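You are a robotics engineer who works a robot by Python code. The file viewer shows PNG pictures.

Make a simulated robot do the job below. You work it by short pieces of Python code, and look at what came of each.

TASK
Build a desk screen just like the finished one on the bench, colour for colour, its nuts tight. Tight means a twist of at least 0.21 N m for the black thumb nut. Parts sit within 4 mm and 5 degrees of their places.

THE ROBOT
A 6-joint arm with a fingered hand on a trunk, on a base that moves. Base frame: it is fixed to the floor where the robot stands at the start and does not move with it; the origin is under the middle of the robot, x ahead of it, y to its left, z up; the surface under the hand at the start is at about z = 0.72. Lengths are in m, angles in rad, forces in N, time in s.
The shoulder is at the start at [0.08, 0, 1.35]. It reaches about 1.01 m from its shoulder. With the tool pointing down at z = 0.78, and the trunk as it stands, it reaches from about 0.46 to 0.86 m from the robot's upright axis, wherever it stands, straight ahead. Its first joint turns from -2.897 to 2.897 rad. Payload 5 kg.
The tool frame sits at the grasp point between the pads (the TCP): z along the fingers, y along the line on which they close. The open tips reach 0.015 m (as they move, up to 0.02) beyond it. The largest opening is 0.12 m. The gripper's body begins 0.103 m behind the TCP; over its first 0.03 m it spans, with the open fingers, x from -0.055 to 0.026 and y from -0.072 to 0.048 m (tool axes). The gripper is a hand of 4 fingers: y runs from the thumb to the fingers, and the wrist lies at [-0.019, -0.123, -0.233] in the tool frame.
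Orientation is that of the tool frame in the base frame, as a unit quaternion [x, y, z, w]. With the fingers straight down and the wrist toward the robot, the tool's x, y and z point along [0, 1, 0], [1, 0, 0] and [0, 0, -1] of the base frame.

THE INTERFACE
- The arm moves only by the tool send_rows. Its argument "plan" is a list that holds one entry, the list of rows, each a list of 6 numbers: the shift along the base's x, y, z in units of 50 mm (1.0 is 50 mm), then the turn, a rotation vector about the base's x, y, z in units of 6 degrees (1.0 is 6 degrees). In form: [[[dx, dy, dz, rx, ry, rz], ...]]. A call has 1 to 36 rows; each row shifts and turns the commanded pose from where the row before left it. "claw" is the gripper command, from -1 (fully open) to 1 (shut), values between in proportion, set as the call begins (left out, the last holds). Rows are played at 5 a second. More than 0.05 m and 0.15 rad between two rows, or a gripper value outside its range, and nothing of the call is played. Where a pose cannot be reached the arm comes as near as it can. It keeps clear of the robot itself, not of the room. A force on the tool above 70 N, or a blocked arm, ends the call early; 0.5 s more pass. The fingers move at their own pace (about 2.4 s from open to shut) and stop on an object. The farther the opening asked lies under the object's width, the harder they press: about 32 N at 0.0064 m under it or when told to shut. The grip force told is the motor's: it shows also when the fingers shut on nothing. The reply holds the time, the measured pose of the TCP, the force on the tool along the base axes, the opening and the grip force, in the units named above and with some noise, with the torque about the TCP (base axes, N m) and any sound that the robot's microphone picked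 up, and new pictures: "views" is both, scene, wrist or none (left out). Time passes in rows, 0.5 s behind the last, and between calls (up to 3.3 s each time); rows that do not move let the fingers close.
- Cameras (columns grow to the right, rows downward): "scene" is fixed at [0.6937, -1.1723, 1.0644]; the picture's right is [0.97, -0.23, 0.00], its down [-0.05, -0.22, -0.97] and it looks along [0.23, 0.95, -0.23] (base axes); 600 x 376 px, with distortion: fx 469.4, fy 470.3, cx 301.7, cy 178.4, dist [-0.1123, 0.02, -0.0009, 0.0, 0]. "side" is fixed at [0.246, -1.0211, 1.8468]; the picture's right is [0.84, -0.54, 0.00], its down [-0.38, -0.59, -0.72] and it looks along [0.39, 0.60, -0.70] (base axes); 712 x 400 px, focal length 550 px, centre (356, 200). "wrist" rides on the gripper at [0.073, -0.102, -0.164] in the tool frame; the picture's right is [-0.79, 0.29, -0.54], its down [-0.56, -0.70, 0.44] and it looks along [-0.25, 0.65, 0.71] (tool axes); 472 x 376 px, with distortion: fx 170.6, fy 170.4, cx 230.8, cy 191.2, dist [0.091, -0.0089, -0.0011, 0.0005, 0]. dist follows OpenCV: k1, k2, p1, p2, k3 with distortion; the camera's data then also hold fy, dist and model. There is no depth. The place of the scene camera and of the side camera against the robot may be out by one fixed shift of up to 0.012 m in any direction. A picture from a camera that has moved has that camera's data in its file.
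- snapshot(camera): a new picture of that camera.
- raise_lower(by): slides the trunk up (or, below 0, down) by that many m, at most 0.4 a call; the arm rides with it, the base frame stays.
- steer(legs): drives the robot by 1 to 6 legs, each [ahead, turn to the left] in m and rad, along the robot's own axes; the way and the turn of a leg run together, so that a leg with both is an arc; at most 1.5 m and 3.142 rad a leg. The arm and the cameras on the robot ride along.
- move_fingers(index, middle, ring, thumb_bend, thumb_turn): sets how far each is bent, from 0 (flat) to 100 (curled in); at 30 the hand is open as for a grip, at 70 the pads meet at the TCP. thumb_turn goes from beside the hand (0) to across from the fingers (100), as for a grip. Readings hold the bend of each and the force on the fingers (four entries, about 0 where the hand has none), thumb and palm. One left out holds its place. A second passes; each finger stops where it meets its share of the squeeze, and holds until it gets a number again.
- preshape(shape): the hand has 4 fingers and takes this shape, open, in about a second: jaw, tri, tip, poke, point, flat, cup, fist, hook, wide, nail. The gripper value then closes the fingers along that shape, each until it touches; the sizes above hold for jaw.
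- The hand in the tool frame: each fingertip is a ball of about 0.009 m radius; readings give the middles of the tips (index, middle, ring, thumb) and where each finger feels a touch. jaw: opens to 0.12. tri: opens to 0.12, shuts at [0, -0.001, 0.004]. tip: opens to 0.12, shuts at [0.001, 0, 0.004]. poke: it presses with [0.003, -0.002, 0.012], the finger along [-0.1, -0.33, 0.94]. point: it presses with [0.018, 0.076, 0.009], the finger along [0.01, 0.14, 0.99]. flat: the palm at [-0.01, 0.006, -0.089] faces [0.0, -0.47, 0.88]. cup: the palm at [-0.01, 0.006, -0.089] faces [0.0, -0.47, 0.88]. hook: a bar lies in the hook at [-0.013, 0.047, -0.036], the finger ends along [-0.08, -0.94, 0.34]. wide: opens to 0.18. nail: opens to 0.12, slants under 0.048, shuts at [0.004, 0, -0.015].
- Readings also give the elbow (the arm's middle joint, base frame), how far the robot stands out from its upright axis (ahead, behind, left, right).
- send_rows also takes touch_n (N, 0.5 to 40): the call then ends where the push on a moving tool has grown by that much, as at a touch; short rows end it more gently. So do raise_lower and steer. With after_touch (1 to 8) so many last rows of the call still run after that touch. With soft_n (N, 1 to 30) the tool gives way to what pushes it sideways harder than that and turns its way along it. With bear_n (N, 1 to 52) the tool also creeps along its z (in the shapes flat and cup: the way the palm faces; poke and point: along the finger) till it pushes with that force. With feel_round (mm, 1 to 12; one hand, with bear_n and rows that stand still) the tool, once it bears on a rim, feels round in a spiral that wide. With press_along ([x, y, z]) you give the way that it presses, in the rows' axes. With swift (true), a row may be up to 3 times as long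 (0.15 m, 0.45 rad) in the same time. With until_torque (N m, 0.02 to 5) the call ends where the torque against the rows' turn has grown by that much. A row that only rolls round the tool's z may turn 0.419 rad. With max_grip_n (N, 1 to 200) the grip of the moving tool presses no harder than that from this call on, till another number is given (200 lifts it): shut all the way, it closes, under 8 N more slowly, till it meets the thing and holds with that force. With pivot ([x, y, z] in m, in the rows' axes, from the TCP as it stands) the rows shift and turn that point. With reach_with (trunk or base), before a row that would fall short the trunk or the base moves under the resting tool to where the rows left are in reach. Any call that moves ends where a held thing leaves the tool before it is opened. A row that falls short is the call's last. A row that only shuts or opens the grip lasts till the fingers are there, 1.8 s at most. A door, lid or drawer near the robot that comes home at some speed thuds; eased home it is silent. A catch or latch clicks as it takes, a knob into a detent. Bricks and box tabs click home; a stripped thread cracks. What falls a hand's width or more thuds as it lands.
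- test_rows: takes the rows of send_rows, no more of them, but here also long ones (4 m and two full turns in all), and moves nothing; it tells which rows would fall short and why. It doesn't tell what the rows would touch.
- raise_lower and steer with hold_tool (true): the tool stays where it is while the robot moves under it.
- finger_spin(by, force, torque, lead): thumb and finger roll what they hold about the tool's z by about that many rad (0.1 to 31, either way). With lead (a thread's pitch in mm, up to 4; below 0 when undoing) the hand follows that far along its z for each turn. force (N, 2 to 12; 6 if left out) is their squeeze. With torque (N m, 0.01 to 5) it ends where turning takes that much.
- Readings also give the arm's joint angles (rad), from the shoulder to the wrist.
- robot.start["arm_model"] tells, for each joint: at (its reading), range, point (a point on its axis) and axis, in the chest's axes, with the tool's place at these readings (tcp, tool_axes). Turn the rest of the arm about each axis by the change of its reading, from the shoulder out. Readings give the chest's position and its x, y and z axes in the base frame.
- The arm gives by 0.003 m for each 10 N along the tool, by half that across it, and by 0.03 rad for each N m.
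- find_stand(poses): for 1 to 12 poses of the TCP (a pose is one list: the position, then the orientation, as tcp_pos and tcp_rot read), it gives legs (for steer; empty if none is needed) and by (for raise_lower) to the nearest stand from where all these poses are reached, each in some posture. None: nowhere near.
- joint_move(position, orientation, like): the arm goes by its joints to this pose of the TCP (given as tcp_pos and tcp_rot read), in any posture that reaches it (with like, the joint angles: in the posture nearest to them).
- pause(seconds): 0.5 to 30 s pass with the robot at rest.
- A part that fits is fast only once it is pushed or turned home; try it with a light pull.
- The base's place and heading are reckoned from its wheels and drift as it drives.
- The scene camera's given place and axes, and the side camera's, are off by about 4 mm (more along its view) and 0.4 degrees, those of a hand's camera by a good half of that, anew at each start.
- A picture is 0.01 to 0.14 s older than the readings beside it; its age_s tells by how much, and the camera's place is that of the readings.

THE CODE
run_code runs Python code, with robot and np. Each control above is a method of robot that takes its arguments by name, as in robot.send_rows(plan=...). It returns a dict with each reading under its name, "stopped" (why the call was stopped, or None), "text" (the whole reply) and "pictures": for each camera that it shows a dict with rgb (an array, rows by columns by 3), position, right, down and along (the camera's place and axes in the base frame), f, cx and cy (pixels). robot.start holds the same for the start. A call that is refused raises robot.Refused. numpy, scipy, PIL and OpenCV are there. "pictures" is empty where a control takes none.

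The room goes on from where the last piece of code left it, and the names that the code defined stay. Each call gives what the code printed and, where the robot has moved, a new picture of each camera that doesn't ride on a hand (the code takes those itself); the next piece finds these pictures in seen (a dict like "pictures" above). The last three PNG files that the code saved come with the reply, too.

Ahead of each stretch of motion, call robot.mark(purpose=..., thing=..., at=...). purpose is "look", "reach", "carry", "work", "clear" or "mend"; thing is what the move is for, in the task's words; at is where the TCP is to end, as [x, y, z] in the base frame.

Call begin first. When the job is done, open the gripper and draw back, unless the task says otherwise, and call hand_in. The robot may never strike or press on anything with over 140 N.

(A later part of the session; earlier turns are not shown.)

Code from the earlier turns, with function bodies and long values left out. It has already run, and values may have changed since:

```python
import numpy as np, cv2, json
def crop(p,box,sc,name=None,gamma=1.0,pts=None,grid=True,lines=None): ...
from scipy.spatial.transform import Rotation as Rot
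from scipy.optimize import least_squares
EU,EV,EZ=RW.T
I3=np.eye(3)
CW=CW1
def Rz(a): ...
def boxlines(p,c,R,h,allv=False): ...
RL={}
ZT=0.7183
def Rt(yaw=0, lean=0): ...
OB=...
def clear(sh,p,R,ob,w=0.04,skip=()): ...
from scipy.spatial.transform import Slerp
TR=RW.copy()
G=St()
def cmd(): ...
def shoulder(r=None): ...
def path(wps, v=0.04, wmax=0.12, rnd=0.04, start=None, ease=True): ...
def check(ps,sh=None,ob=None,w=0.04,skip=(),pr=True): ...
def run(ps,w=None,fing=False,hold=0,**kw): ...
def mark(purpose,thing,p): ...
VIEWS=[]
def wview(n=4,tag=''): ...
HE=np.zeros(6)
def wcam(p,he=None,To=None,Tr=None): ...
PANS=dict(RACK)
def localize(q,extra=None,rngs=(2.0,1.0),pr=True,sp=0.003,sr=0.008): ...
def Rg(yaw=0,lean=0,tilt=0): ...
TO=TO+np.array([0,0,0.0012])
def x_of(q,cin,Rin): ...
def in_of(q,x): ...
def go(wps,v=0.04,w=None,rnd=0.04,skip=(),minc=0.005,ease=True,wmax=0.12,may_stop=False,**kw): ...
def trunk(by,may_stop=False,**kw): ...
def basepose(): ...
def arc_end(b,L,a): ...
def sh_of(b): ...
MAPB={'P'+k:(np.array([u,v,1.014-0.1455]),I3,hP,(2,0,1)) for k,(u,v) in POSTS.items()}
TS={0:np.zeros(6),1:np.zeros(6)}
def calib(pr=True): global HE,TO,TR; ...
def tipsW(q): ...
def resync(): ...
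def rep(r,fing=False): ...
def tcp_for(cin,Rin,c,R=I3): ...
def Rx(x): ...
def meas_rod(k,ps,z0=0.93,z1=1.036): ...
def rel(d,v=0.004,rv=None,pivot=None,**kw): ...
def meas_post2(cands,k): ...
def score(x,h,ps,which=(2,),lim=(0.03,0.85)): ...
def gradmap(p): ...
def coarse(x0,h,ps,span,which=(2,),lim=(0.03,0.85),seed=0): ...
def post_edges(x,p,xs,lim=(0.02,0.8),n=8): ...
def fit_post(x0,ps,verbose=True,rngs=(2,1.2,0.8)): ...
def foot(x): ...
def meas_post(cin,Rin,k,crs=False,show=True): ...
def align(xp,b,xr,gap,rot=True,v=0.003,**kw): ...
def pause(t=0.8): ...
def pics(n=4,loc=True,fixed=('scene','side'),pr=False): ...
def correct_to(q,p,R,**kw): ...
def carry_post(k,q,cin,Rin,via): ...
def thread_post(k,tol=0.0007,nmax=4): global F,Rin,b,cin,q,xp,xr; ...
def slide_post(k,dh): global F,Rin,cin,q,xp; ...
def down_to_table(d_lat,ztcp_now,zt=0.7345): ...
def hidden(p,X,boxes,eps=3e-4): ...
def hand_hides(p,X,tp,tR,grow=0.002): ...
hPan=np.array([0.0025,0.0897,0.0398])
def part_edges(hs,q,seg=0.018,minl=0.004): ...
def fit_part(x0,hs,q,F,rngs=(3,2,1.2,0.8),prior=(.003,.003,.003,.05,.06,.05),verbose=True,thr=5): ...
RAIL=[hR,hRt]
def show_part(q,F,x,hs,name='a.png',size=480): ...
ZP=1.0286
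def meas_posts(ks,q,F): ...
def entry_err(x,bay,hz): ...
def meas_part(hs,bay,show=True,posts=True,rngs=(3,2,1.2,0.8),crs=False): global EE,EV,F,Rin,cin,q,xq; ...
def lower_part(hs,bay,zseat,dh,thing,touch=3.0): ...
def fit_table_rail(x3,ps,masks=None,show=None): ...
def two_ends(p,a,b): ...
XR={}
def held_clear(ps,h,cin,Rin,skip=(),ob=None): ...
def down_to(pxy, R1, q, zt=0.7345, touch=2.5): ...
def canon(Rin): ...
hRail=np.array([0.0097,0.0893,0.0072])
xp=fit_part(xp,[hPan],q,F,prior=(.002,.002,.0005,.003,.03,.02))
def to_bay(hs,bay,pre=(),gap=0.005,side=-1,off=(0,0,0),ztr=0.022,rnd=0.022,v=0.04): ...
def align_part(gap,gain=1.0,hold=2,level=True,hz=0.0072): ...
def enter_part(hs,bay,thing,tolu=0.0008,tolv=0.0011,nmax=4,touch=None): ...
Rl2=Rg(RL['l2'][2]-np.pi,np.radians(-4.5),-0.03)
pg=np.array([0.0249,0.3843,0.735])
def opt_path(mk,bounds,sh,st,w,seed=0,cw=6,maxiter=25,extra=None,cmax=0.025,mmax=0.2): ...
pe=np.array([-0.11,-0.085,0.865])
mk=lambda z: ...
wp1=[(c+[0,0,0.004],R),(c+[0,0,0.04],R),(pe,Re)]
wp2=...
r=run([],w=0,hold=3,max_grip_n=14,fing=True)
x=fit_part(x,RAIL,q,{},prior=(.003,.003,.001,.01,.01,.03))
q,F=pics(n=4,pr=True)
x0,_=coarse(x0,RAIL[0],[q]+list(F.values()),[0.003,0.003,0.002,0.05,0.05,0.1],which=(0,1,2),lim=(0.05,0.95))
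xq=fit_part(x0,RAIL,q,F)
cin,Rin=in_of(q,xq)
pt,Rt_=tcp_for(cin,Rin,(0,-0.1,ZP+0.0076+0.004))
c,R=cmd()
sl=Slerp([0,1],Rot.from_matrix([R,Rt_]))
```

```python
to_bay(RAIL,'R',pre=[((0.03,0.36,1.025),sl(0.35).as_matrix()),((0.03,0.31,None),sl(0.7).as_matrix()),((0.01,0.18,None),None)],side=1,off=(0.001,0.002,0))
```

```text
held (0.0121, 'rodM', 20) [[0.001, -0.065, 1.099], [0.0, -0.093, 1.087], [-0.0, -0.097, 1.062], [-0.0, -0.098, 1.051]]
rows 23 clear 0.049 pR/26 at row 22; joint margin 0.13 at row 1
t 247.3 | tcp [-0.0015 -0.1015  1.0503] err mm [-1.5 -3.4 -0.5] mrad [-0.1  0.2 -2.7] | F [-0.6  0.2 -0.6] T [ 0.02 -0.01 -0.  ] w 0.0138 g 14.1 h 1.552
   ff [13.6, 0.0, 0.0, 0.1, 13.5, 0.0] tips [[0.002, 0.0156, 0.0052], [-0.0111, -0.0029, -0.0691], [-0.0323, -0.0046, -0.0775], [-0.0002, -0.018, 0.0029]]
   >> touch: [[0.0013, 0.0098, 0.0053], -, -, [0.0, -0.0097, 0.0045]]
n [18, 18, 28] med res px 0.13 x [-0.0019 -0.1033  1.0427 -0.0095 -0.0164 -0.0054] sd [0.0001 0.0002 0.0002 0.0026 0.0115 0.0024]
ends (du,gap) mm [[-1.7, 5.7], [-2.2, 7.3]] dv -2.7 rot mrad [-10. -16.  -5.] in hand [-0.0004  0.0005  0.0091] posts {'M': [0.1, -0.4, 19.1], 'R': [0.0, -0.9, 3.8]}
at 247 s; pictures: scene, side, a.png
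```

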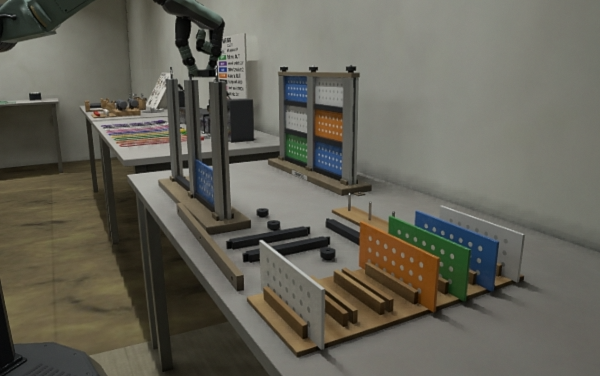

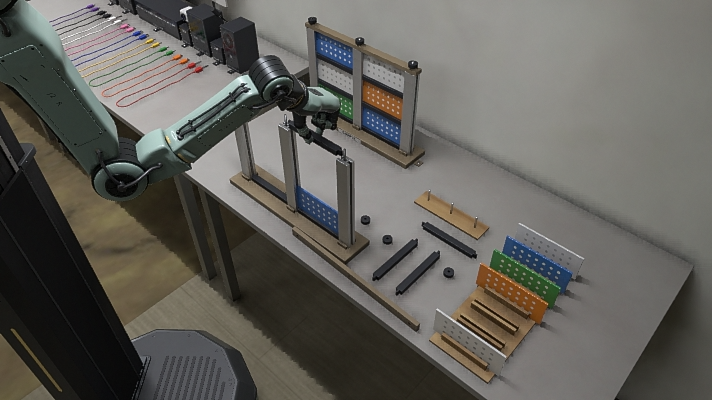

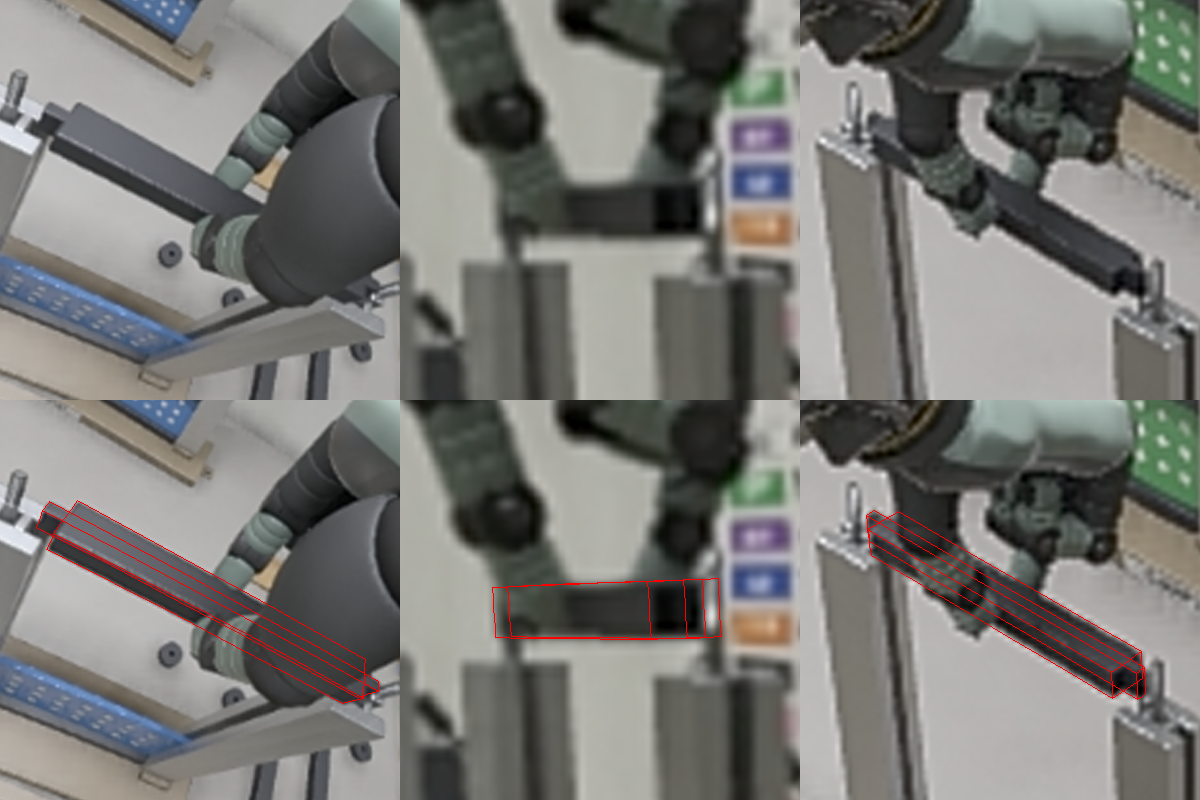

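```python
ok=enter_part(RAIL,'R','rail',touch=3); print(ok)
print(CW['side']['position'],CW['scene']['position'])
def hr(sxy,p,R,w=0.03,skip=(),mm=0.08,ob=None):
    hs=[h for h in np.arange(1.0,1.561,0.02) for c_ in [clear(np.r_[sxy,h],np.array(p,float),R,ob or OB,w,skip)] if c_[0]>0.006 and c_[1]>mm]
    return '%.2f-%.2f'%(hs[0],hs[-1]) if hs else '   --    '
D=np.radians
T={'pan0':((-0.0517,-0.6185,0.793),Rg(0,D(5))),'pan3':((0.128,-0.6185,0.793),Rg(0,D(5))),'pan4':((0.188,-0.6185,0.793),Rg(0,D(5))),'pan5':((0.248,-0.6185,0.793),Rg(0,D(8))),'pan6':((0.308,-0.6185,0.793),Rg(0,D(12))),
 'r1+':((0.0526,-0.328,0.735),Rg(np.pi/2,D(3),-0.03)),'r2+':((0.058,-0.399,0.735),Rg(np.pi/2,D(3),-0.03)),'r2-':((0.058,-0.399,0.735),Rg(-np.pi/2,D(0),-0.03)),'far':((0.2026,-0.391,0.735),Rg(0,0,-0.03)),
 'Ltop':((0,0.1,1.14),Rg(0,D(5))),'Lbot':((0,0.1,0.82),Rg(0,D(5))),'Rtop':((0,-0.1,1.14),Rg(0,D(5))),'Rmid':((0,-0.1,0.915),Rg(0,D(5))),'nutL':((0,0.2,1.06),Rg(0,0)),'nutR':((0,-0.2,1.06),Rg(0,0))}
print(' '*14,'  '.join('%-9s'%k for k in T))
for sxy in((-0.45,-0.38),(-0.48,-0.36),(-0.5,-0.4),(-0.45,-0.3),(-0.42,-0.3),(-0.48,-0.45)):
    print('%-14s'%str(sxy),'  '.join(hr(np.array(sxy),p,R,skip=(k,)) for k,(p,R) in T.items()))
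```

```text
rows 3 clear 0.048 pR/26 at row 2; joint margin 0.56 at row 0
t 248.4 | tcp [-0.0001 -0.1009  1.0475] err mm [-2.  -5.4  1.2] mrad [-4.9 -6.4 -3.2] | F [ 0.  -0.1 -0.7] T [ 0.01  0.02 -0.  ] w 0.0135 g 14.2 h 1.552
n [16, 20, 29] med res px 0.2 x [ 0.0003 -0.1002  1.0389 -0.0011 -0.022  -0.0169] sd [0.0002 0.0003 0.0003 0.0036 0.0115 0.0024]
ends (du,gap) mm [[1.6, 2.6], [-1.0, 2.8]] dv 0.4 rot mrad [ -1. -22. -17.] in hand [-0.0003  0.0005  0.0091] posts {'M': [0.1, -0.4, 19.1], 'R': [0.0, -0.9, 3.8]}
rows 1 clear 0.048 pR/26 at row 0; joint margin 0.56 at row 0
t 249.1 | tcp [ 0.0008 -0.1002  1.0471] err mm [-0.9 -4.3  1.5] mrad [-4.7 -3.7  2.6] | F [-0.1  0.1 -0.4] T [0. 0. 0.] w 0.0135 g 14.1 h 1.552
n [16, 21, 26] med res px 0.17 x [ 0.0002 -0.1001  1.0382 -0.0003 -0.0172 -0.0041] sd [0.0002 0.0002 0.0002 0.003  0.0112 0.0023]
ends (du,gap) mm [[0.3, 2.0], [0.0, 2.0]] dv 0.6 rot mrad [ -0. -17.  -4.] in hand [-0.0001  0.0003  0.0094] posts {'M': [0.1, -0.4, 19.1], 'R': [0.0, -0.9, 3.8]}
t 250.6 | tcp [ 0.001  -0.0972  1.0413] err mm [-0.5 -1.1  1.6] mrad [-2.9 -4.3  3.4] | F [ 0.5  0.5 -0.4] T [-0.03 -0.04  0.  ] w 0.0135 g 14.3 h 1.552
n [17, 13, 27] med res px 0.15 x [ 0.0001 -0.0984  1.0326  0.028  -0.024   0.0013] sd [0.0002 0.0002 0.0003 0.0047 0.0114 0.0033]
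ends (du,gap) mm [[-0.2, -1.2], [0.5, -6.0]] dv 2.5 rot mrad [ 28. -24.   1.] in hand [-0.0001  0.0003  0.0091] posts {'M': [0.1, -0.4, 19.1], 'R': [0.0, -0.9, 3.8]}
False
[-0.7045 -0.8795  1.8452] [-0.3054 -1.1297  1.0544]
               pan0       pan3       pan4       pan5       pan6       r1+        r2+        r2-        far        Ltop       Lbot       Rtop       Rmid       nutL       nutR     
(-0.45, -0.38) 1.18-1.56  1.06-1.56  1.10-1.50  1.10-1.44  1.04-1.34  1.24-1.50  1.28-1.48     --      1.10-1.48  1.44-1.56  1.12-1.52  1.52-1.56  1.28-1.56  1.24-1.56  1.44-1.56
(-0.48, -0.36) 1.16-1.56  1.02-1.52  1.06-1.46  1.04-1.38  1.00-1.26  1.24-1.46  1.26-1.44     --      1.08-1.46  1.42-1.56  1.10-1.52  1.50-1.56  1.28-1.56  1.22-1.56  1.42-1.56
(-0.5, -0.4)   1.16-1.56  1.02-1.52  1.06-1.46  1.02-1.38  1.00-1.24  1.20-1.44  1.22-1.42     --      1.06-1.44  1.36-1.56  1.04-1.46  1.48-1.56  1.26-1.56  1.02-1.56  1.40-1.56
(-0.45, -0.3)  1.16-1.56  1.04-1.52  1.08-1.46  1.04-1.38  1.00-1.28  1.28-1.48  1.30-1.44     --      1.10-1.48  1.48-1.56  1.16-1.56  1.52-1.56  1.30-1.56  1.34-1.56  1.44-1.56
(-0.42, -0.3)  1.18-1.56  1.08-1.54  1.10-1.48  1.08-1.42  1.00-1.34  1.30-1.50  1.32-1.48     --      1.12-1.50  1.50-1.56  1.18-1.56  1.52-1.56  1.30-1.56  1.36-1.56  1.44-1.56
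(-0.48, -0.45) 1.16-1.56  1.06-1.56  1.10-1.50  1.08-1.42  1.02-1.32  1.18-1.48  1.22-1.46     --      1.08-1.46  1.02-1.56  1.00-1.40  1.48-1.56  1.26-1.56  1.12-1.46  1.42-1.56
at 251 s; pictures: scene, side, a.png
```

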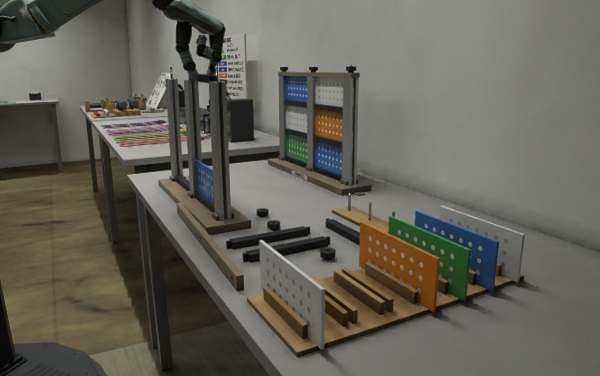

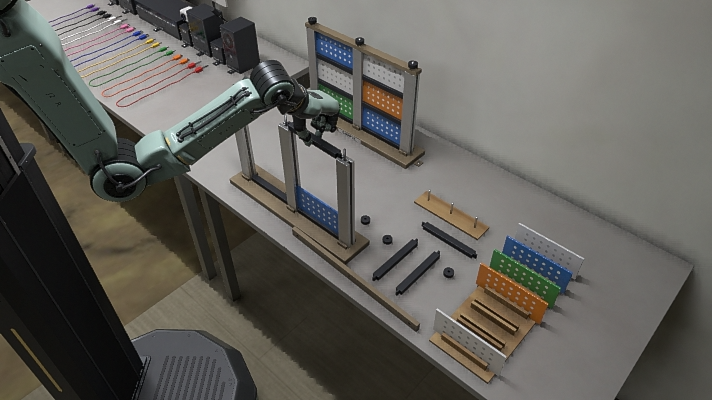

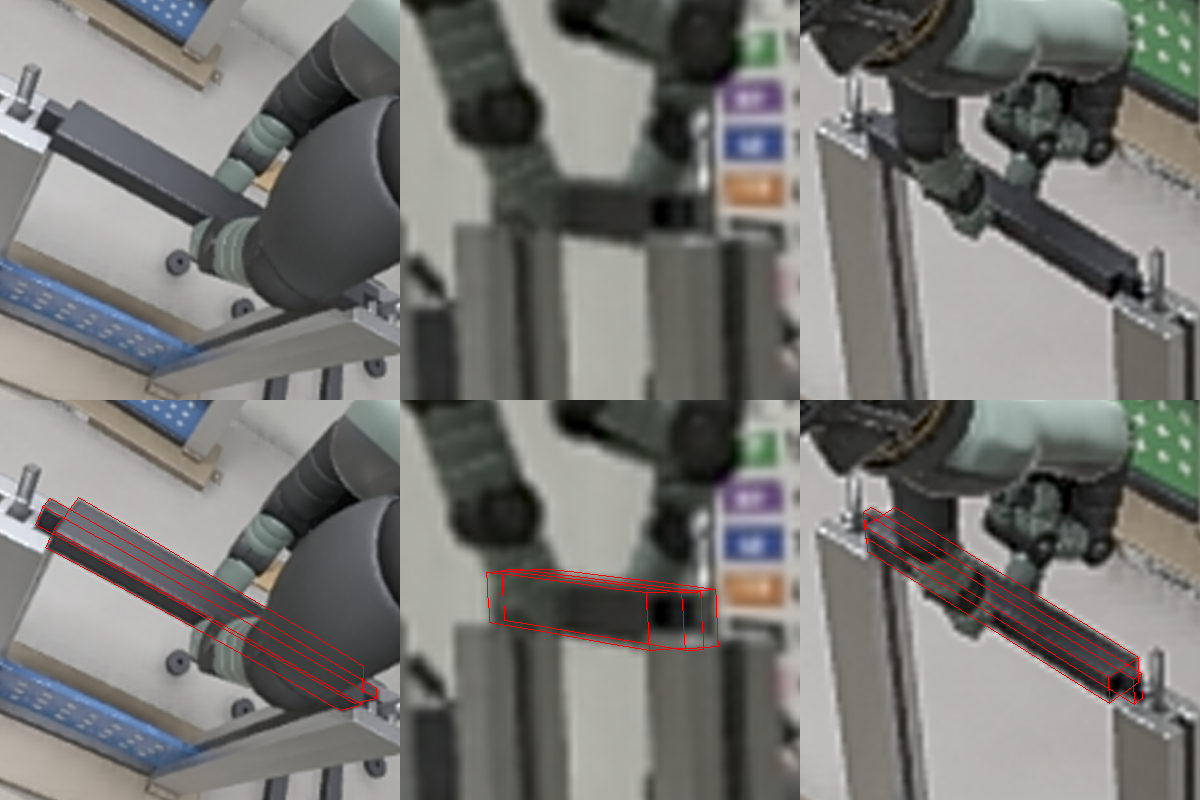

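```python
c,R=cmd(); Q=lambda a:Rot.from_rotvec([a,0,0]).as_matrix()@R
r=run([(c+[0,-0.0012,0],R),(c+[0,-0.0022,0],R),(c+[0,-0.0022,-0.0005],Q(-0.007)),(c+[0,-0.0022,-0.002],Q(-0.014)),(c+[0,-0.0022,-0.004],Q(-0.02))],hold=1,touch_n=3)
meas_part(RAIL,'R',posts=False)
```

```text
t 252.0 | tcp [ 0.0004 -0.1009  1.0359] err mm [-1.1 -2.6  0.2] mrad [-1.  -5.6  2.2] | F [-0.9  0.4 -1.6] T [0.04 0.01 0.01] w 0.0139 g 13.9 h 1.552
n [16, 17, 27] med res px 0.18 x [-0.0013 -0.1012  1.028  -0.0248 -0.0378 -0.0099] sd [0.0002 0.0002 0.0002 0.0029 0.0109 0.0026]
ends (du,gap) mm [[-0.5, -10.3], [-1.9, -6.1]] dv -0.7 rot mrad [-25. -38. -10.] in hand [-0.0004 -0.0004  0.0086] posts {'M': [0.1, -0.4, 19.1], 'R': [0.0, -0.9, 3.8]}
at 252 s; pictures: scene, side, a.png
```

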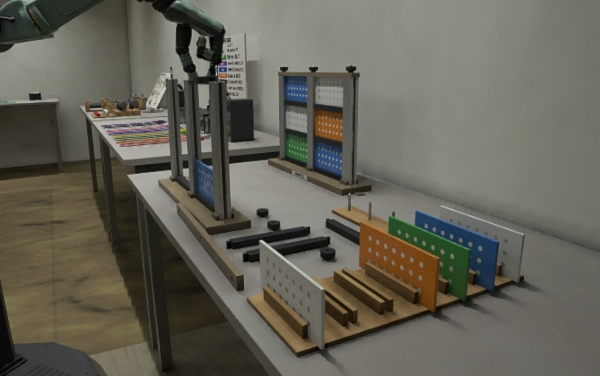

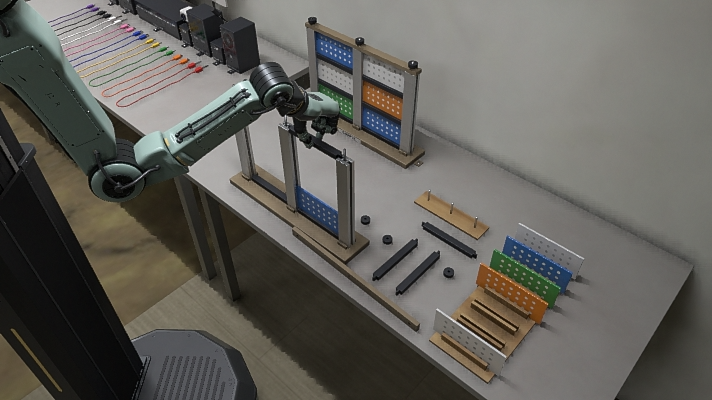

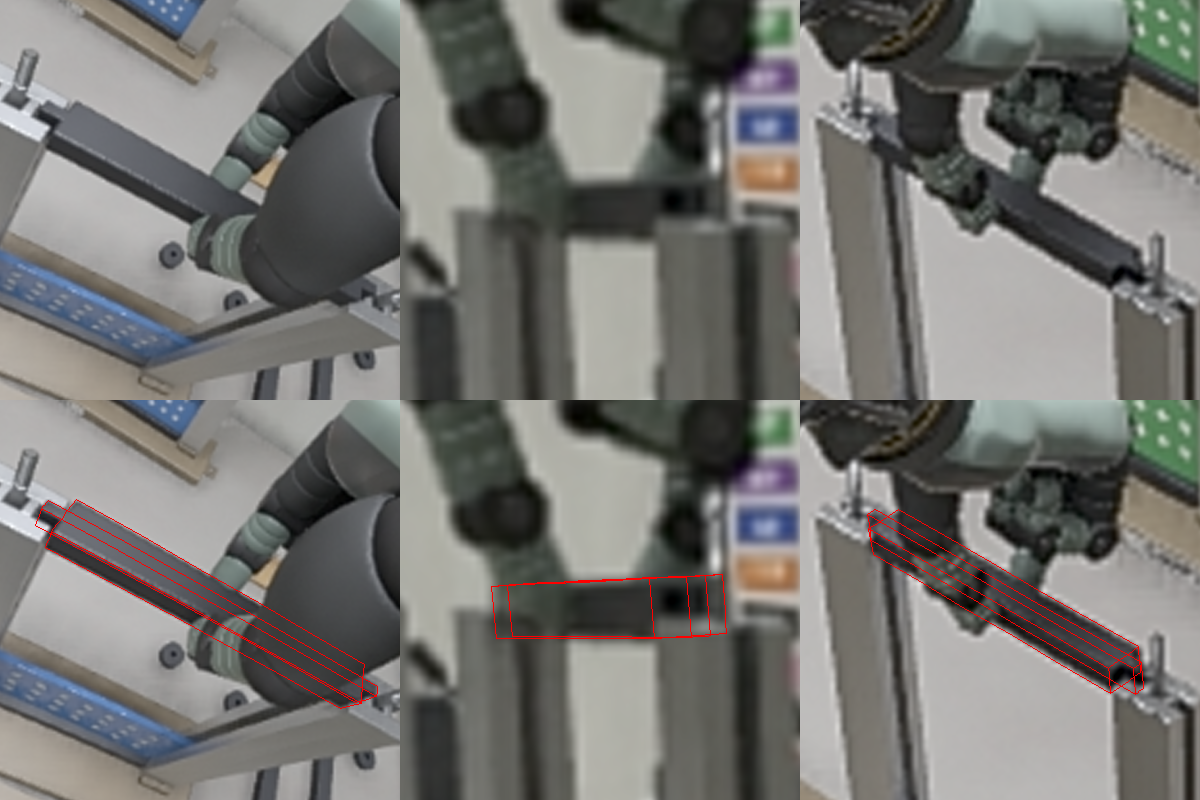

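```python
def lower_part(hs,bay,zseat,dh,thing,touch=3.0,marg=0.012):
    c,R=cmd(); hz=hs[0][2]; tot=xq[2]-hz-zseat; pre=tot-dh-marg
    sh=shoulder(); cs=[clear(sh-[0,0,dh*f],c-[0,0,(tot)*f],R,OB,G.r['gripper_width'],skip=('pan'+bay,)) for f in np.linspace(0,1,8)]; cl=min(x[0] for x in cs); print('clear',cl,'margin',min(x[1] for x in cs),'arm part',pre); assert cl>0.006 and pre>-0.001
    R1=Rot.from_rotvec([-xq[3]*0.85 if abs(xq[3])>0.012 else 0,0,0]).as_matrix()@R
    if pre>0.003:
        e=np.array([-EE[:,0].mean(),-EV,0])*0.7
        go([(c+e+[0,0,-min(0.008,pre/2)],R1),(c+e+[0,0,-pre],R1)],v=0.02,rnd=0.002,skip=('pan'+bay,))
    if dh>0: trunk(-dh)
    meas_part(hs,bay,show=False,posts=False)
    g=xq[2]-hz-zseat; c,R=cmd(); e=np.clip(np.array([-EE[:,0].mean(),-EV,0])*0.7,-0.001,0.001)
    zs=np.r_[np.linspace(0.003,g-0.003,max(2,int(g/0.004))),g-0.0015,g,g+0.0015,g+0.003,g+0.0045]
    r=run([(c+e+[0,0,-z],R) for z in zs],touch_n=touch,fing=True)
    meas_part(hs,bay,posts=False); print('bottom',xq[2]-hz,'seat',zseat)
lower_part(RAIL,'R',0.833,0.15,'rail')
```

```text
clear 0.015167820110221806 margin 0.596302976797171 arm part 0.02541707098400951
rows 3 clear 0.036 pR/26 at row 2; joint margin 0.61 at row 0
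t 253.1 | tcp [ 0.0009 -0.1006  1.0112] err mm [-1.5 -2.7  1. ] mrad [-2.5 -6.3  3.7] | F [-0.4  0.2 -1.1] T [0.01 0.02 0.03] w 0.0139 g 13.3 h 1.552
t 255.4 | tcp [ 0.0019 -0.1003  0.8628] err mm [-0.4 -2.4  2.6] mrad [-2.5 -6.1  4.3] | F [ 1.  -0.3 -0.6] T [ 0.03  0.   -0.01] w 0.0139 g 14.0 h 1.403
n [14, 9, 10] med res px 0.1 x [-0.0004 -0.0993  0.8554  0.0008 -0.0067 -0.0139] sd [0.0005 0.0002 0.0005 0.0109 0.0155 0.0103]
ends (du,gap) mm [[0.5, -180.7], [-1.5, -180.9]] dv 1.4 rot mrad [  1.  -7. -14.] in hand [-0.0002 -0.001   0.0084] posts {'M': [0.1, -0.4, 19.1], 'R': [0.0, -0.9, 3.8]}
t 257.2 | tcp [ 0.0008 -0.1002  0.851 ] err mm [0. 0. 0.] mrad [0. 0. 0.] | F [-0.1 -0.2  0.9] T [ 0.03  0.02 -0.  ] w 0.0139 g 14.2 h 1.403
   ff [13.6, 0.0, 0.0, 0.0, 13.7, 0.0] tips [[0.002, 0.0156, 0.0052], [-0.0111, -0.0029, -0.0691], [-0.0323, -0.0046, -0.0775], [-0.0001, -0.0177, 0.0045]]
   >> touch: [[0.0017, 0.0081, 0.0052], -, -, [-0.0004, -0.0104, 0.003]]
   >> stopped in row 6: the force on the tool changed by as much as was asked; the commanded pose now lies on the row's line, as far along as the tool got
n [13, 11, 10] med res px 0.1 x [ 0.0011 -0.1005  0.8417 -0.0182 -0.0337 -0.0045] sd [0.0003 0.0002 0.0004 0.0093 0.0113 0.0074]
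ends (du,gap) mm [[1.4, -196.0], [1.0, -192.9]] dv 0.0 rot mrad [-18. -34.  -4.] in hand [-0.0005  0.0003  0.0094] posts {'M': [0.1, -0.4, 19.1], 'R': [0.0, -0.9, 3.8]}
bottom 0.8341396843569531 seat 0.833
at 257 s; pictures: scene, side, a.png
```

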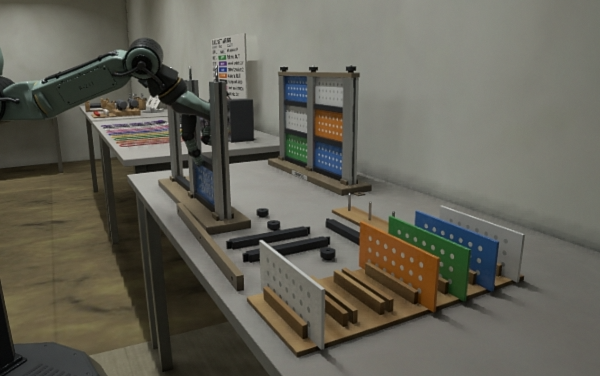

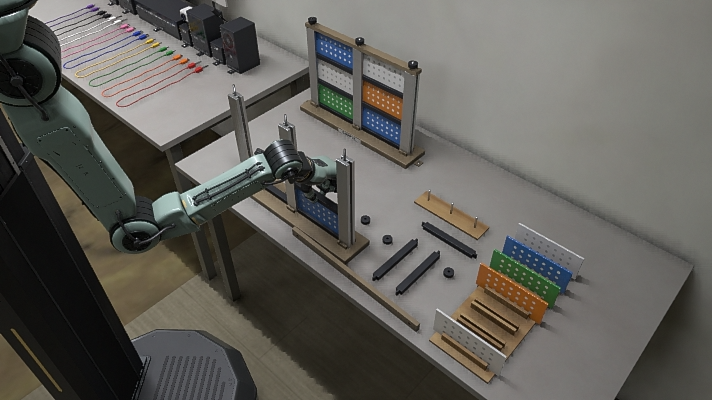

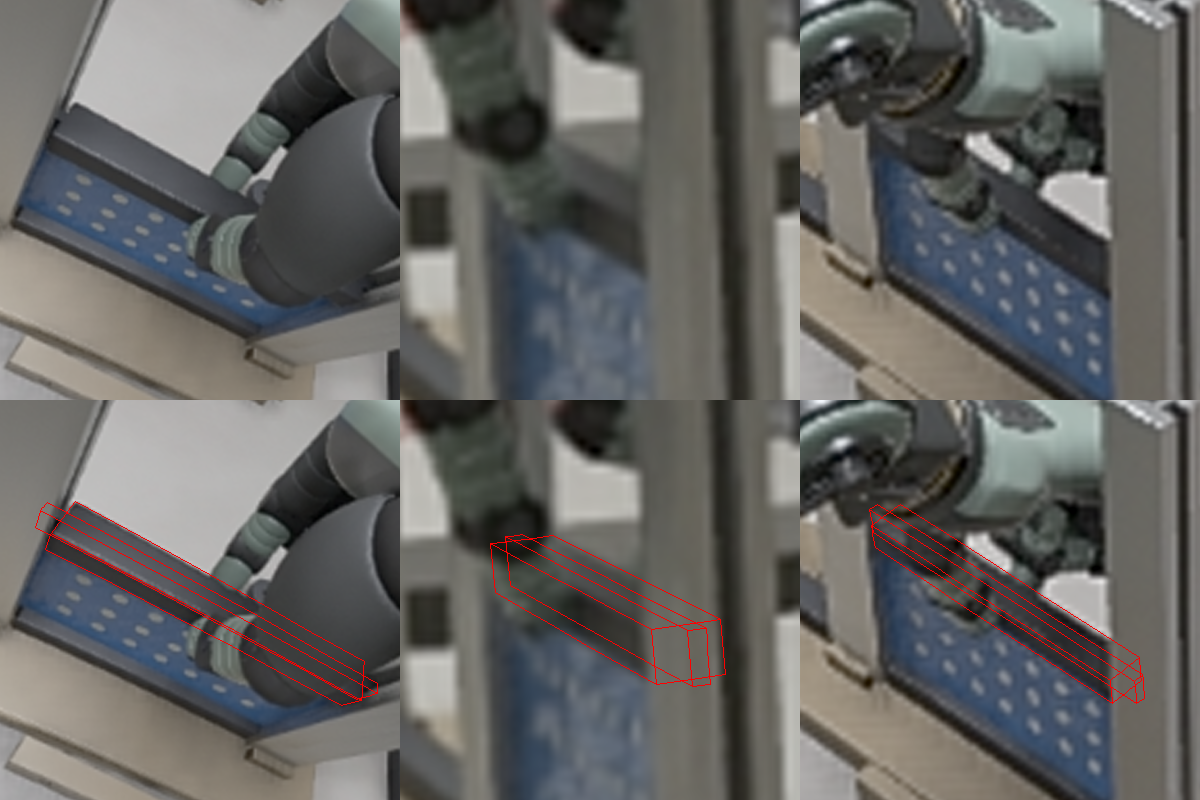

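```python
MAPB['rR1']=(np.array([0,-0.1,0.841]),I3,RAIL[0],()); OB['panR']=((0,-0.1,0.793),(0.01,0.09,0.056))
c,R=cmd(); pe=np.array([-0.11,-0.10,0.905]); Re=Rg(0,D(5),0)
wp1=[(c+[0,0,0.004],R),(c+[0,0,0.042],R),(pe,Re)]; check(path(wp1,rnd=0.02),w=0.034)
b0=basepose(); tgt=np.array([-0.50,-0.40]); hd=D(-45)
def legs_of(z): return [(0.07,z[0]),(z[1],0),(0.07,hd-b0[2]-z[0])]
def endb(L):
    b=b0
    for l,a in L: b=arc_end(b,l,a)
    return b
so=least_squares(lambda z:sh_of(endb(legs_of(z)))-tgt,[-0.85,0.3]); L=legs_of(so.x); print(L,endb(L))
def ride(b,p,R):
    Q=Rz(b[2]-b0[2]); return np.r_[b[:2],0]+Q@(p-np.r_[b0[:2],0]),Q@R
b=b0; h=shoulder()[2]
for l,a in L:
    for f in np.linspace(0.2,1,5):
        bb=arc_end(b,l*f,a*f); p_,R_=ride(bb,pe,Re); cl=clear(np.r_[sh_of(bb),h],p_,R_,OB,0.04); print(np.round(bb,3),np.round(p_,3),round(cl[0],3),cl[2])
    b=arc_end(b,l,a)
```

```text
rows 6 clear 0.011 pR/7 at row 0; joint margin 0.30 at row 5
[(0.07, np.float64(-0.8832425001021886)), (np.float64(0.31717602313569615), 0), (0.07, np.float64(0.9546030148211476))] [-0.5569 -0.3431 -0.7854]
[-0.534  0.088 -1.033] [-0.144 -0.184  0.905] 0.064 pR/19
[-0.528  0.075 -1.21 ] [-0.191 -0.261  0.905] 0.12 pR/19
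[-0.524  0.062 -1.387] [-0.252 -0.329  0.905] 0.206 bar/20
[-0.523  0.048 -1.563] [-0.323 -0.384  0.905] 0.256 bar/20
[-0.524  0.034 -1.74 ] [-0.403 -0.427  0.905] 0.323 bar/20
[-0.535 -0.029 -1.74 ] [-0.414 -0.489  0.905] 0.333 bar/20
[-0.545 -0.091 -1.74 ] [-0.425 -0.552  0.905] 0.349 bar/20
[-0.556 -0.154 -1.74 ] [-0.436 -0.614  0.905] 0.376 bar/20
[-0.567 -0.216 -1.74 ] [-0.446 -0.677  0.905] 0.392 pan0/14
[-0.577 -0.279 -1.74 ] [-0.457 -0.739  0.905] 0.402 table/14
[-0.578 -0.293 -1.549] [-0.373 -0.722  0.905] 0.329 pan0/14
[-0.577 -0.307 -1.358] [-0.293 -0.689  0.905] 0.267 pan0/14
[-0.573 -0.32  -1.167] [-0.222 -0.642  0.905] 0.221 pan0/14
[-0.566 -0.332 -0.976] [-0.16  -0.581  0.905] 0.183 bar/20
[-0.557 -0.343 -0.785] [-0.112 -0.511  0.905] 0.166 bar/20
at 257 s; pictures: none, as the robot has not moved
```

```python
mark('clear','rail',pe)
run([],w=0.034,hold=2)
go(wp1,rnd=0.02)
q,F=pics(n=3,pr=True)
mark('reach','green panel',[0.1883,-0.6175,0.793])
r=robot.steer(legs=[[float(a),float(b)] for a,b in L]); G.r=r; resync(); rep(r); print(basepose(),shoulder(),r['joint angles'])
pw=wview(4); q=wcam(pw)
crop(q,(0,0,472,376),2.5,'a.png',lines=sum([boxlines(q,v[0],v[1],v[2]) for v in MAPB.values()],[]))
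```

```text
t 258.9 | tcp [ 0.002  -0.0997  0.8513] err mm [1.3 0.5 0.3] mrad [ 2.3 -0.1 -0.6] | F [-0.1 -0.   0.4] T [-0.02  0.01 -0.03] w 0.0349 g 0.0 h 1.403
rows 6 clear 0.011 pR/7 at row 0; joint margin 0.30 at row 5
t 260.5 | tcp [-0.1088 -0.1015  0.9052] err mm [ 1.2 -1.5  0.2] mrad [ 4.5 -4.9  1.2] | F [ 0.3 -1.4  0.1] T [-0.01  0.   -0.01] w 0.0348 g 0.1 h 1.403
loc: dots 45 edges 42 shift mm [-0.7  0.5 -1.8] rot mrad [-0.3 -3.6 -3.3] sd [0.4 0.2 0.6 0.6 1.2 0.3] med 0.44
t 268.2 | tcp [-0.0965 -0.4897  0.9035] err mm [0. 0. 0.] mrad [0. 0. 0.] | F [ 0.3 -0.8  0.2] T [-0.04  0.   -0.02] w 0.0348 g 0.1 h 1.403
[-0.5512 -0.3405 -0.7398] [-0.4917 -0.3928  1.4029] [-0.363, -0.133, 0.0, 2.251, 0.223, -1.508, -0.459]
at 268 s; pictures: scene, side, a.png
```

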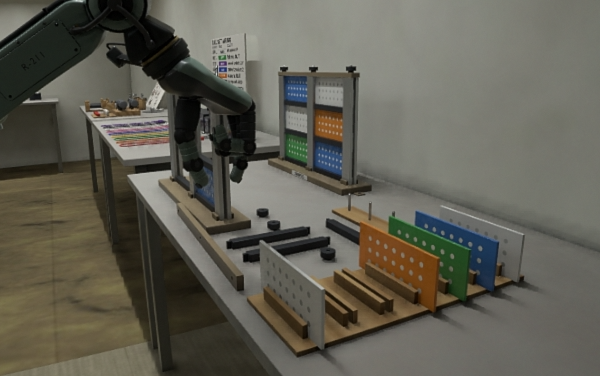

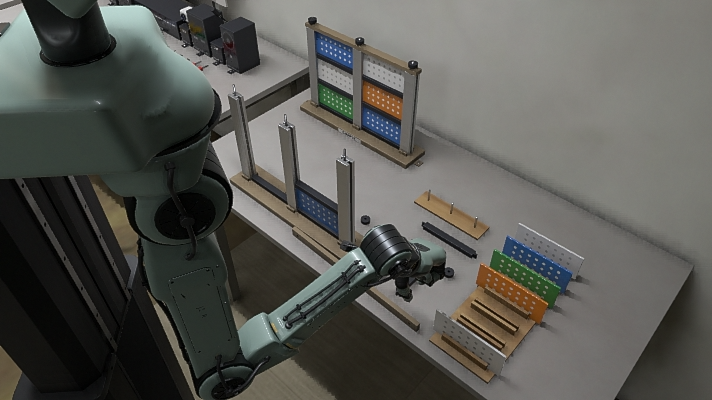

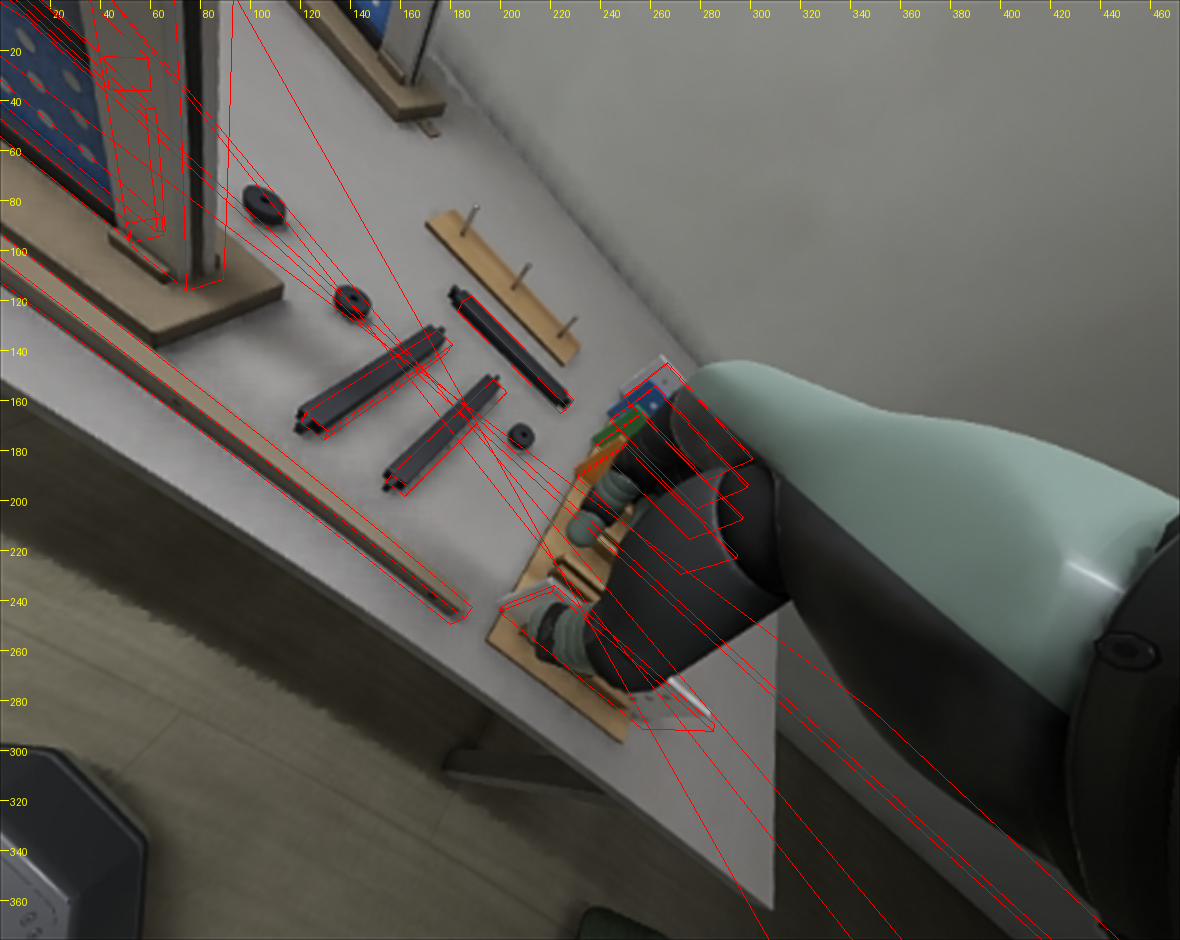

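```python
print(TO,TR,len(VIEWS),[v[2] for v in VIEWS])
q1,o=localize(q,rngs=(6,4,3,2,1.0),sp=0.02,sr=0.02)
crop(q1,(0,0,472,376),2.5,'a.png',lines=sum([boxlines(q1,v[0],v[1],v[2]) for k,v in MAPB.items() if k not in('pL','pM','rL0','rR0','pR0','rR1')],[]))
```

```text
[ 0.702  -0.004   0.0013] [[ 0.9677 -0.252  -0.0003]
 [ 0.252   0.9677 -0.0002]
 [ 0.0003  0.0001  1.    ]] 91 [0, 0, 0, 0, 0, 0, 0, 1, 1, 1, 1, 1, 1, 1, 1, 1, 1, 1, 1, 1, 1, 1, 1, 1, 1, 1, 1, 1, 1, 1, 1, 1, 1, 1, 1, 1, 1, 1, 1, 1, 1, 1, 1, 1, 1, 1, 1, 1, 1, 1, 1, 1, 1, 1, 1, 1, 1, 1, 1, 1, 1, 1, 1, 1, 1, 1, 1, 1, 1, 1, 1, 1, 1, 1, 1, 1, 1, 1, 1, 1, 1, 1, 1, 1, 1, 1, 1, 1, 1, 1, 1]
loc: dots 0 edges 51 shift mm [-3.2 -3.5  2.5] rot mrad [ -1.5   1.3 -13.5] sd [1.  1.6 1.8 4.1 3.8 1.5] med 0.69
at 268 s; pictures: a.png
```

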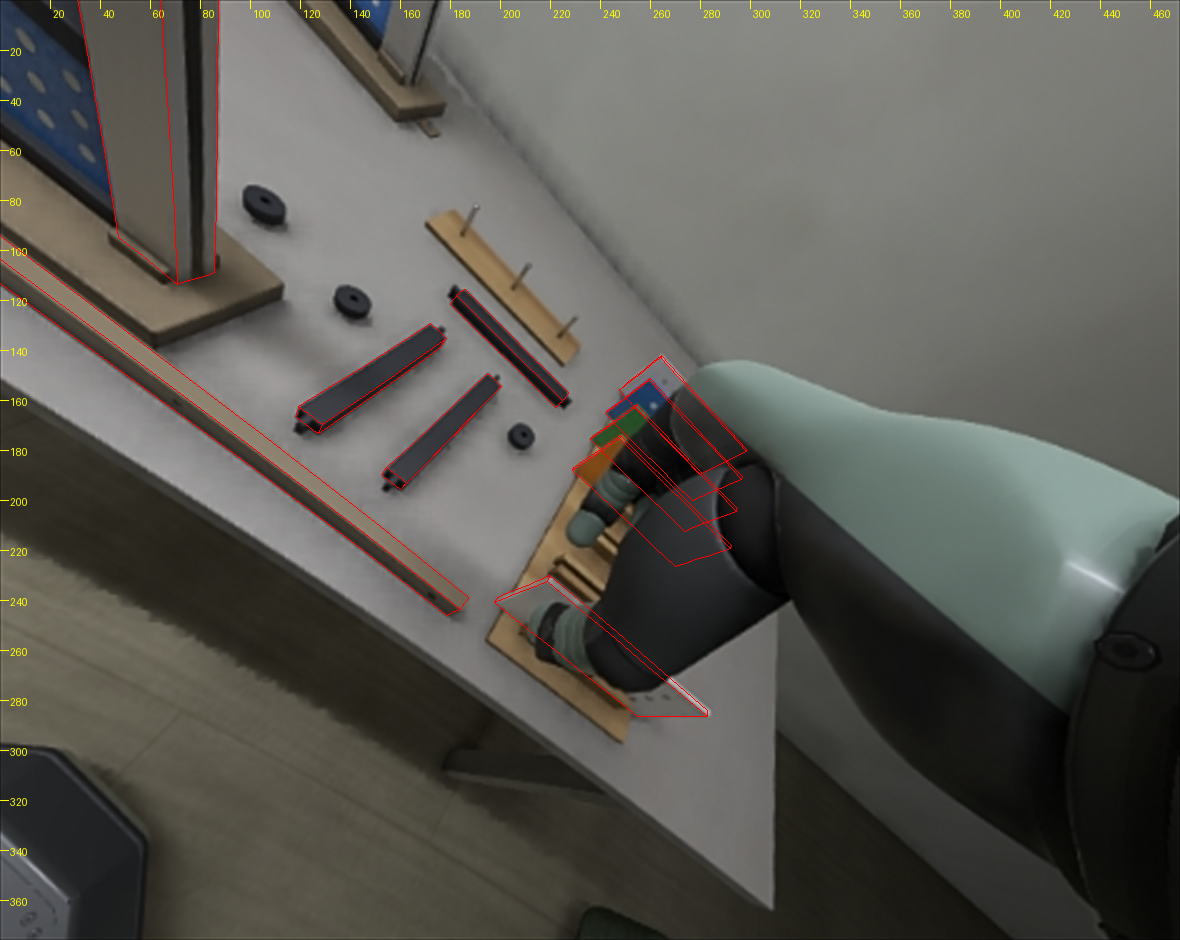

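```python
HE0=HE.copy(); TO1,TR1=TO.copy(),TR.copy(); TS_old={k:v.copy() for k,v in TS.items()}
STAND=2; TS[2]=TS[1].copy(); VIEWS.append((dict(pw,rgb=None),o,STAND)); calib(); print(HE0,HE,TS)
q=wcam(pw); q1,o=localize(q); print(q['tp'],shoulder())
for k in('r1','r2','far'):
    r_=RL[k]; MBk=MAPB.pop(k); XR[k]=fit_part(np.array([r_[0],r_[1],ZT+0.0076,0,0,r_[2]]),RAIL,q1,{},prior=(.002,.002,.0005,.003,.003,.02)); MAPB[k]=MBk
```

```text
HE [ 0.1 -1.6 -1.5 -2.6 -1.7 -0.6] T 2 [-2.2  2.9 -0.2  0.1  0.   8.7] chi [2.9 2.7 4.8 3.  4.9 0.6]
[-0.0003 -0.0007 -0.0007 -0.0014 -0.002  -0.0004] [ 0.0001 -0.0016 -0.0015 -0.0026 -0.0017 -0.0006] {0: array([-0.0001, -0.0002,  0.0008,  0.0005, -0.0004,  0.0004]), 1: array([ 0.0014, -0.0032,  0.0001,  0.0002, -0.0012, -0.0041]), 2: array([-0.0022,  0.0029, -0.0002,  0.0001,  0.    ,  0.0087])}
loc: dots 0 edges 51 shift mm [0.3 0.2 0.8] rot mrad [-0.8  1.3  0.1] sd [0.9 1.3 1.5 3.2 3.2 1.4] med 0.73
[-0.1005 -0.4957  0.9037] [-0.4945 -0.3934  1.403 ]
n [37] med res px 0.07 x [ 0.0519 -0.3282  0.7259 -0.0018 -0.0004  1.563 ] sd [0.0005 0.0002 0.0005 0.0047 0.0029 0.0018]
n [39] med res px 0.13 x [ 0.0569 -0.3997  0.7261 -0.0007 -0.0001  1.5748] sd [0.0005 0.0001 0.0006 0.0031 0.0029 0.0019]
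n [32] med res px 0.21 x [ 0.2022 -0.3902  0.7258 -0.     -0.0005  0.0063] sd [0.0006 0.0003 0.0005 0.0029 0.0031 0.0068]
at 268 s; pictures: none, as the robot has not moved
```

```python
for k in('r1','r2','far'): RL[k][:3]=XR[k][[0,1,5]]
sh=shoulder()
for l in(0,4,8,12):
    Rp=Rg(0,D(l),0)
    print(l,'grasp',np.round(clear(sh,np.array([0.188,-0.6175,0.793]),Rp,OB,0.026,skip=('pan4',))[:2],3),
      'L',[(h,)+tuple(np.round(clear(np.r_[sh[:2],h],np.array([0,0.1,z]),Rp,OB,0.026)[:2],3).tolist()) for h,z in((1.55,1.14),(1.55,1.1),(1.4,0.95),(1.3,0.82),(1.4,0.82))],
      'R',[(h,)+tuple(np.round(clear(np.r_[sh[:2],h],np.array([0,-0.1,z]),Rp,OB,0.026)[:2],3).tolist()) for h,z in((1.55,1.14),(1.4,0.915))])
```

```text
0 grasp [0.073 0.241] L [(1.55, 0.108, 0.405), (1.55, 0.078, 0.442), (1.4, 0.027, 0.442), (1.3, 0.021, 0.419), (1.4, 0.021, 0.312)] R [(1.55, 0.108, 0.285), (1.4, 0.021, 0.474)]
4 grasp [0.072 0.261] L [(1.55, 0.111, 0.383), (1.55, 0.081, 0.417), (1.4, 0.035, 0.417), (1.3, 0.029, 0.393), (1.4, 0.029, 0.28)] R [(1.55, 0.111, 0.262), (1.4, 0.029, 0.444)]
8 grasp [0.071 0.277] L [(1.55, 0.114, 0.364), (1.55, 0.084, 0.389), (1.4, 0.04, 0.389), (1.3, 0.036, 0.365), (1.4, 0.036, 0.241)] R [(1.55, 0.114, 0.243), (1.4, 0.036, 0.417)]
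12 grasp [0.069 0.289] L [(1.55, 0.117, 0.35), (1.55, 0.086, 0.358), (1.4, 0.036, 0.358), (1.3, 0.029, 0.332), (1.4, 0.029, 0.192)] R [(1.55, 0.117, 0.227), (1.4, 0.029, 0.393)]
at 268 s; pictures: none, as the robot has not moved
```

```python
def pan_hover(k,Rp,pre=(),dz=0.036,w=0.026):
    global q,F,xp
    xp=np.r_[MAPB['pan%d'%k][0],0,0,0]
    go(list(pre)+[(np.r_[xp[0],xp[1]+0.002,0.793+dz],Rp)],w=w,max_grip_n=16,rnd=0.03)
    q,F=pics(n=4,pr=True); MAPB.pop('pan%d'%k)
    xp=fit_part(xp,[hPan],q,F,prior=(.002,.002,.0005,.003,.03,.02)); show_part(q,F,xp,[hPan],size=400); print(tipsW(q))
def pan_grip(k):
    global q,F,xq,cin,Rin
    OB.pop('pan%d'%k); PANS.pop(k)
    T_=tipsW(q); um=((T_[0,0]+T_[1,0])/2+T_[3,0])/2
    d=np.array([xp[0]-um,xp[1]+0.0005-T_[3,1],0.793-q['tp'][2]]); print(d); assert np.abs(d[:2]).max()<0.008
    c,R=cmd(); go([(c+[d[0],d[1],-0.01],R),(c+d,R)],v=0.014,rnd=0.005)
    r=run([],w=0,hold=3,max_grip_n=16,fing=True)
    q,F=pics(n=4,pr=True); xq=fit_part(xp,[hPan],q,F); cin,Rin=in_of(q,xq); show_part(q,F,xq,[hPan],size=400); print(cin)
rep(robot.preshape(shape='tri'))
Rp=Rg(0,D(6),0)
pan_hover(4,Rp,pre=[(np.array([0.15,-0.60,0.885]),Rp)])
```

```text
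t 269.1 | tcp [-0.1005 -0.4958  0.9037] err mm [-0.  -0.1 -0. ] mrad [ 0.5 -0.3  0.1] | F [0.2 0.8 0.4] T [ 0.   -0.   -0.01] w 0.1121 g 0.0 h 1.403
rows 11 clear 0.103 pan4/14 at row 10; joint margin 0.32 at row 10
t 271.8 | tcp [ 0.1886 -0.6179  0.8296] err mm [ 0.3 -1.4  0.6] mrad [5.6 5.4 2. ] | F [ 0.3 -0.1  0.4] T [-0.01 -0.03  0.02] w 0.0273 g 0.1 h 1.403
loc: dots 30 edges 22 shift mm [ 0.6  0.3 -2.1] rot mrad [-0.9 -4.1 -4.1] sd [0.4 0.5 0.5 2.  2.2 0.9] med 0.3
n [23, 19, 20] med res px 0.13 x [ 0.1879 -0.6182  0.766   0.0001  0.0152  0.0025] sd [0.0002 0.0001 0.0002 0.0021 0.0024 0.0024]
[[ 0.2117 -0.6081  0.8228]
 [ 0.2122 -0.6306  0.825 ]
 [ 0.1814 -0.644   0.895 ]
 [ 0.1662 -0.6187  0.8247]]
at 272 s; pictures: scene, side, a.png
```

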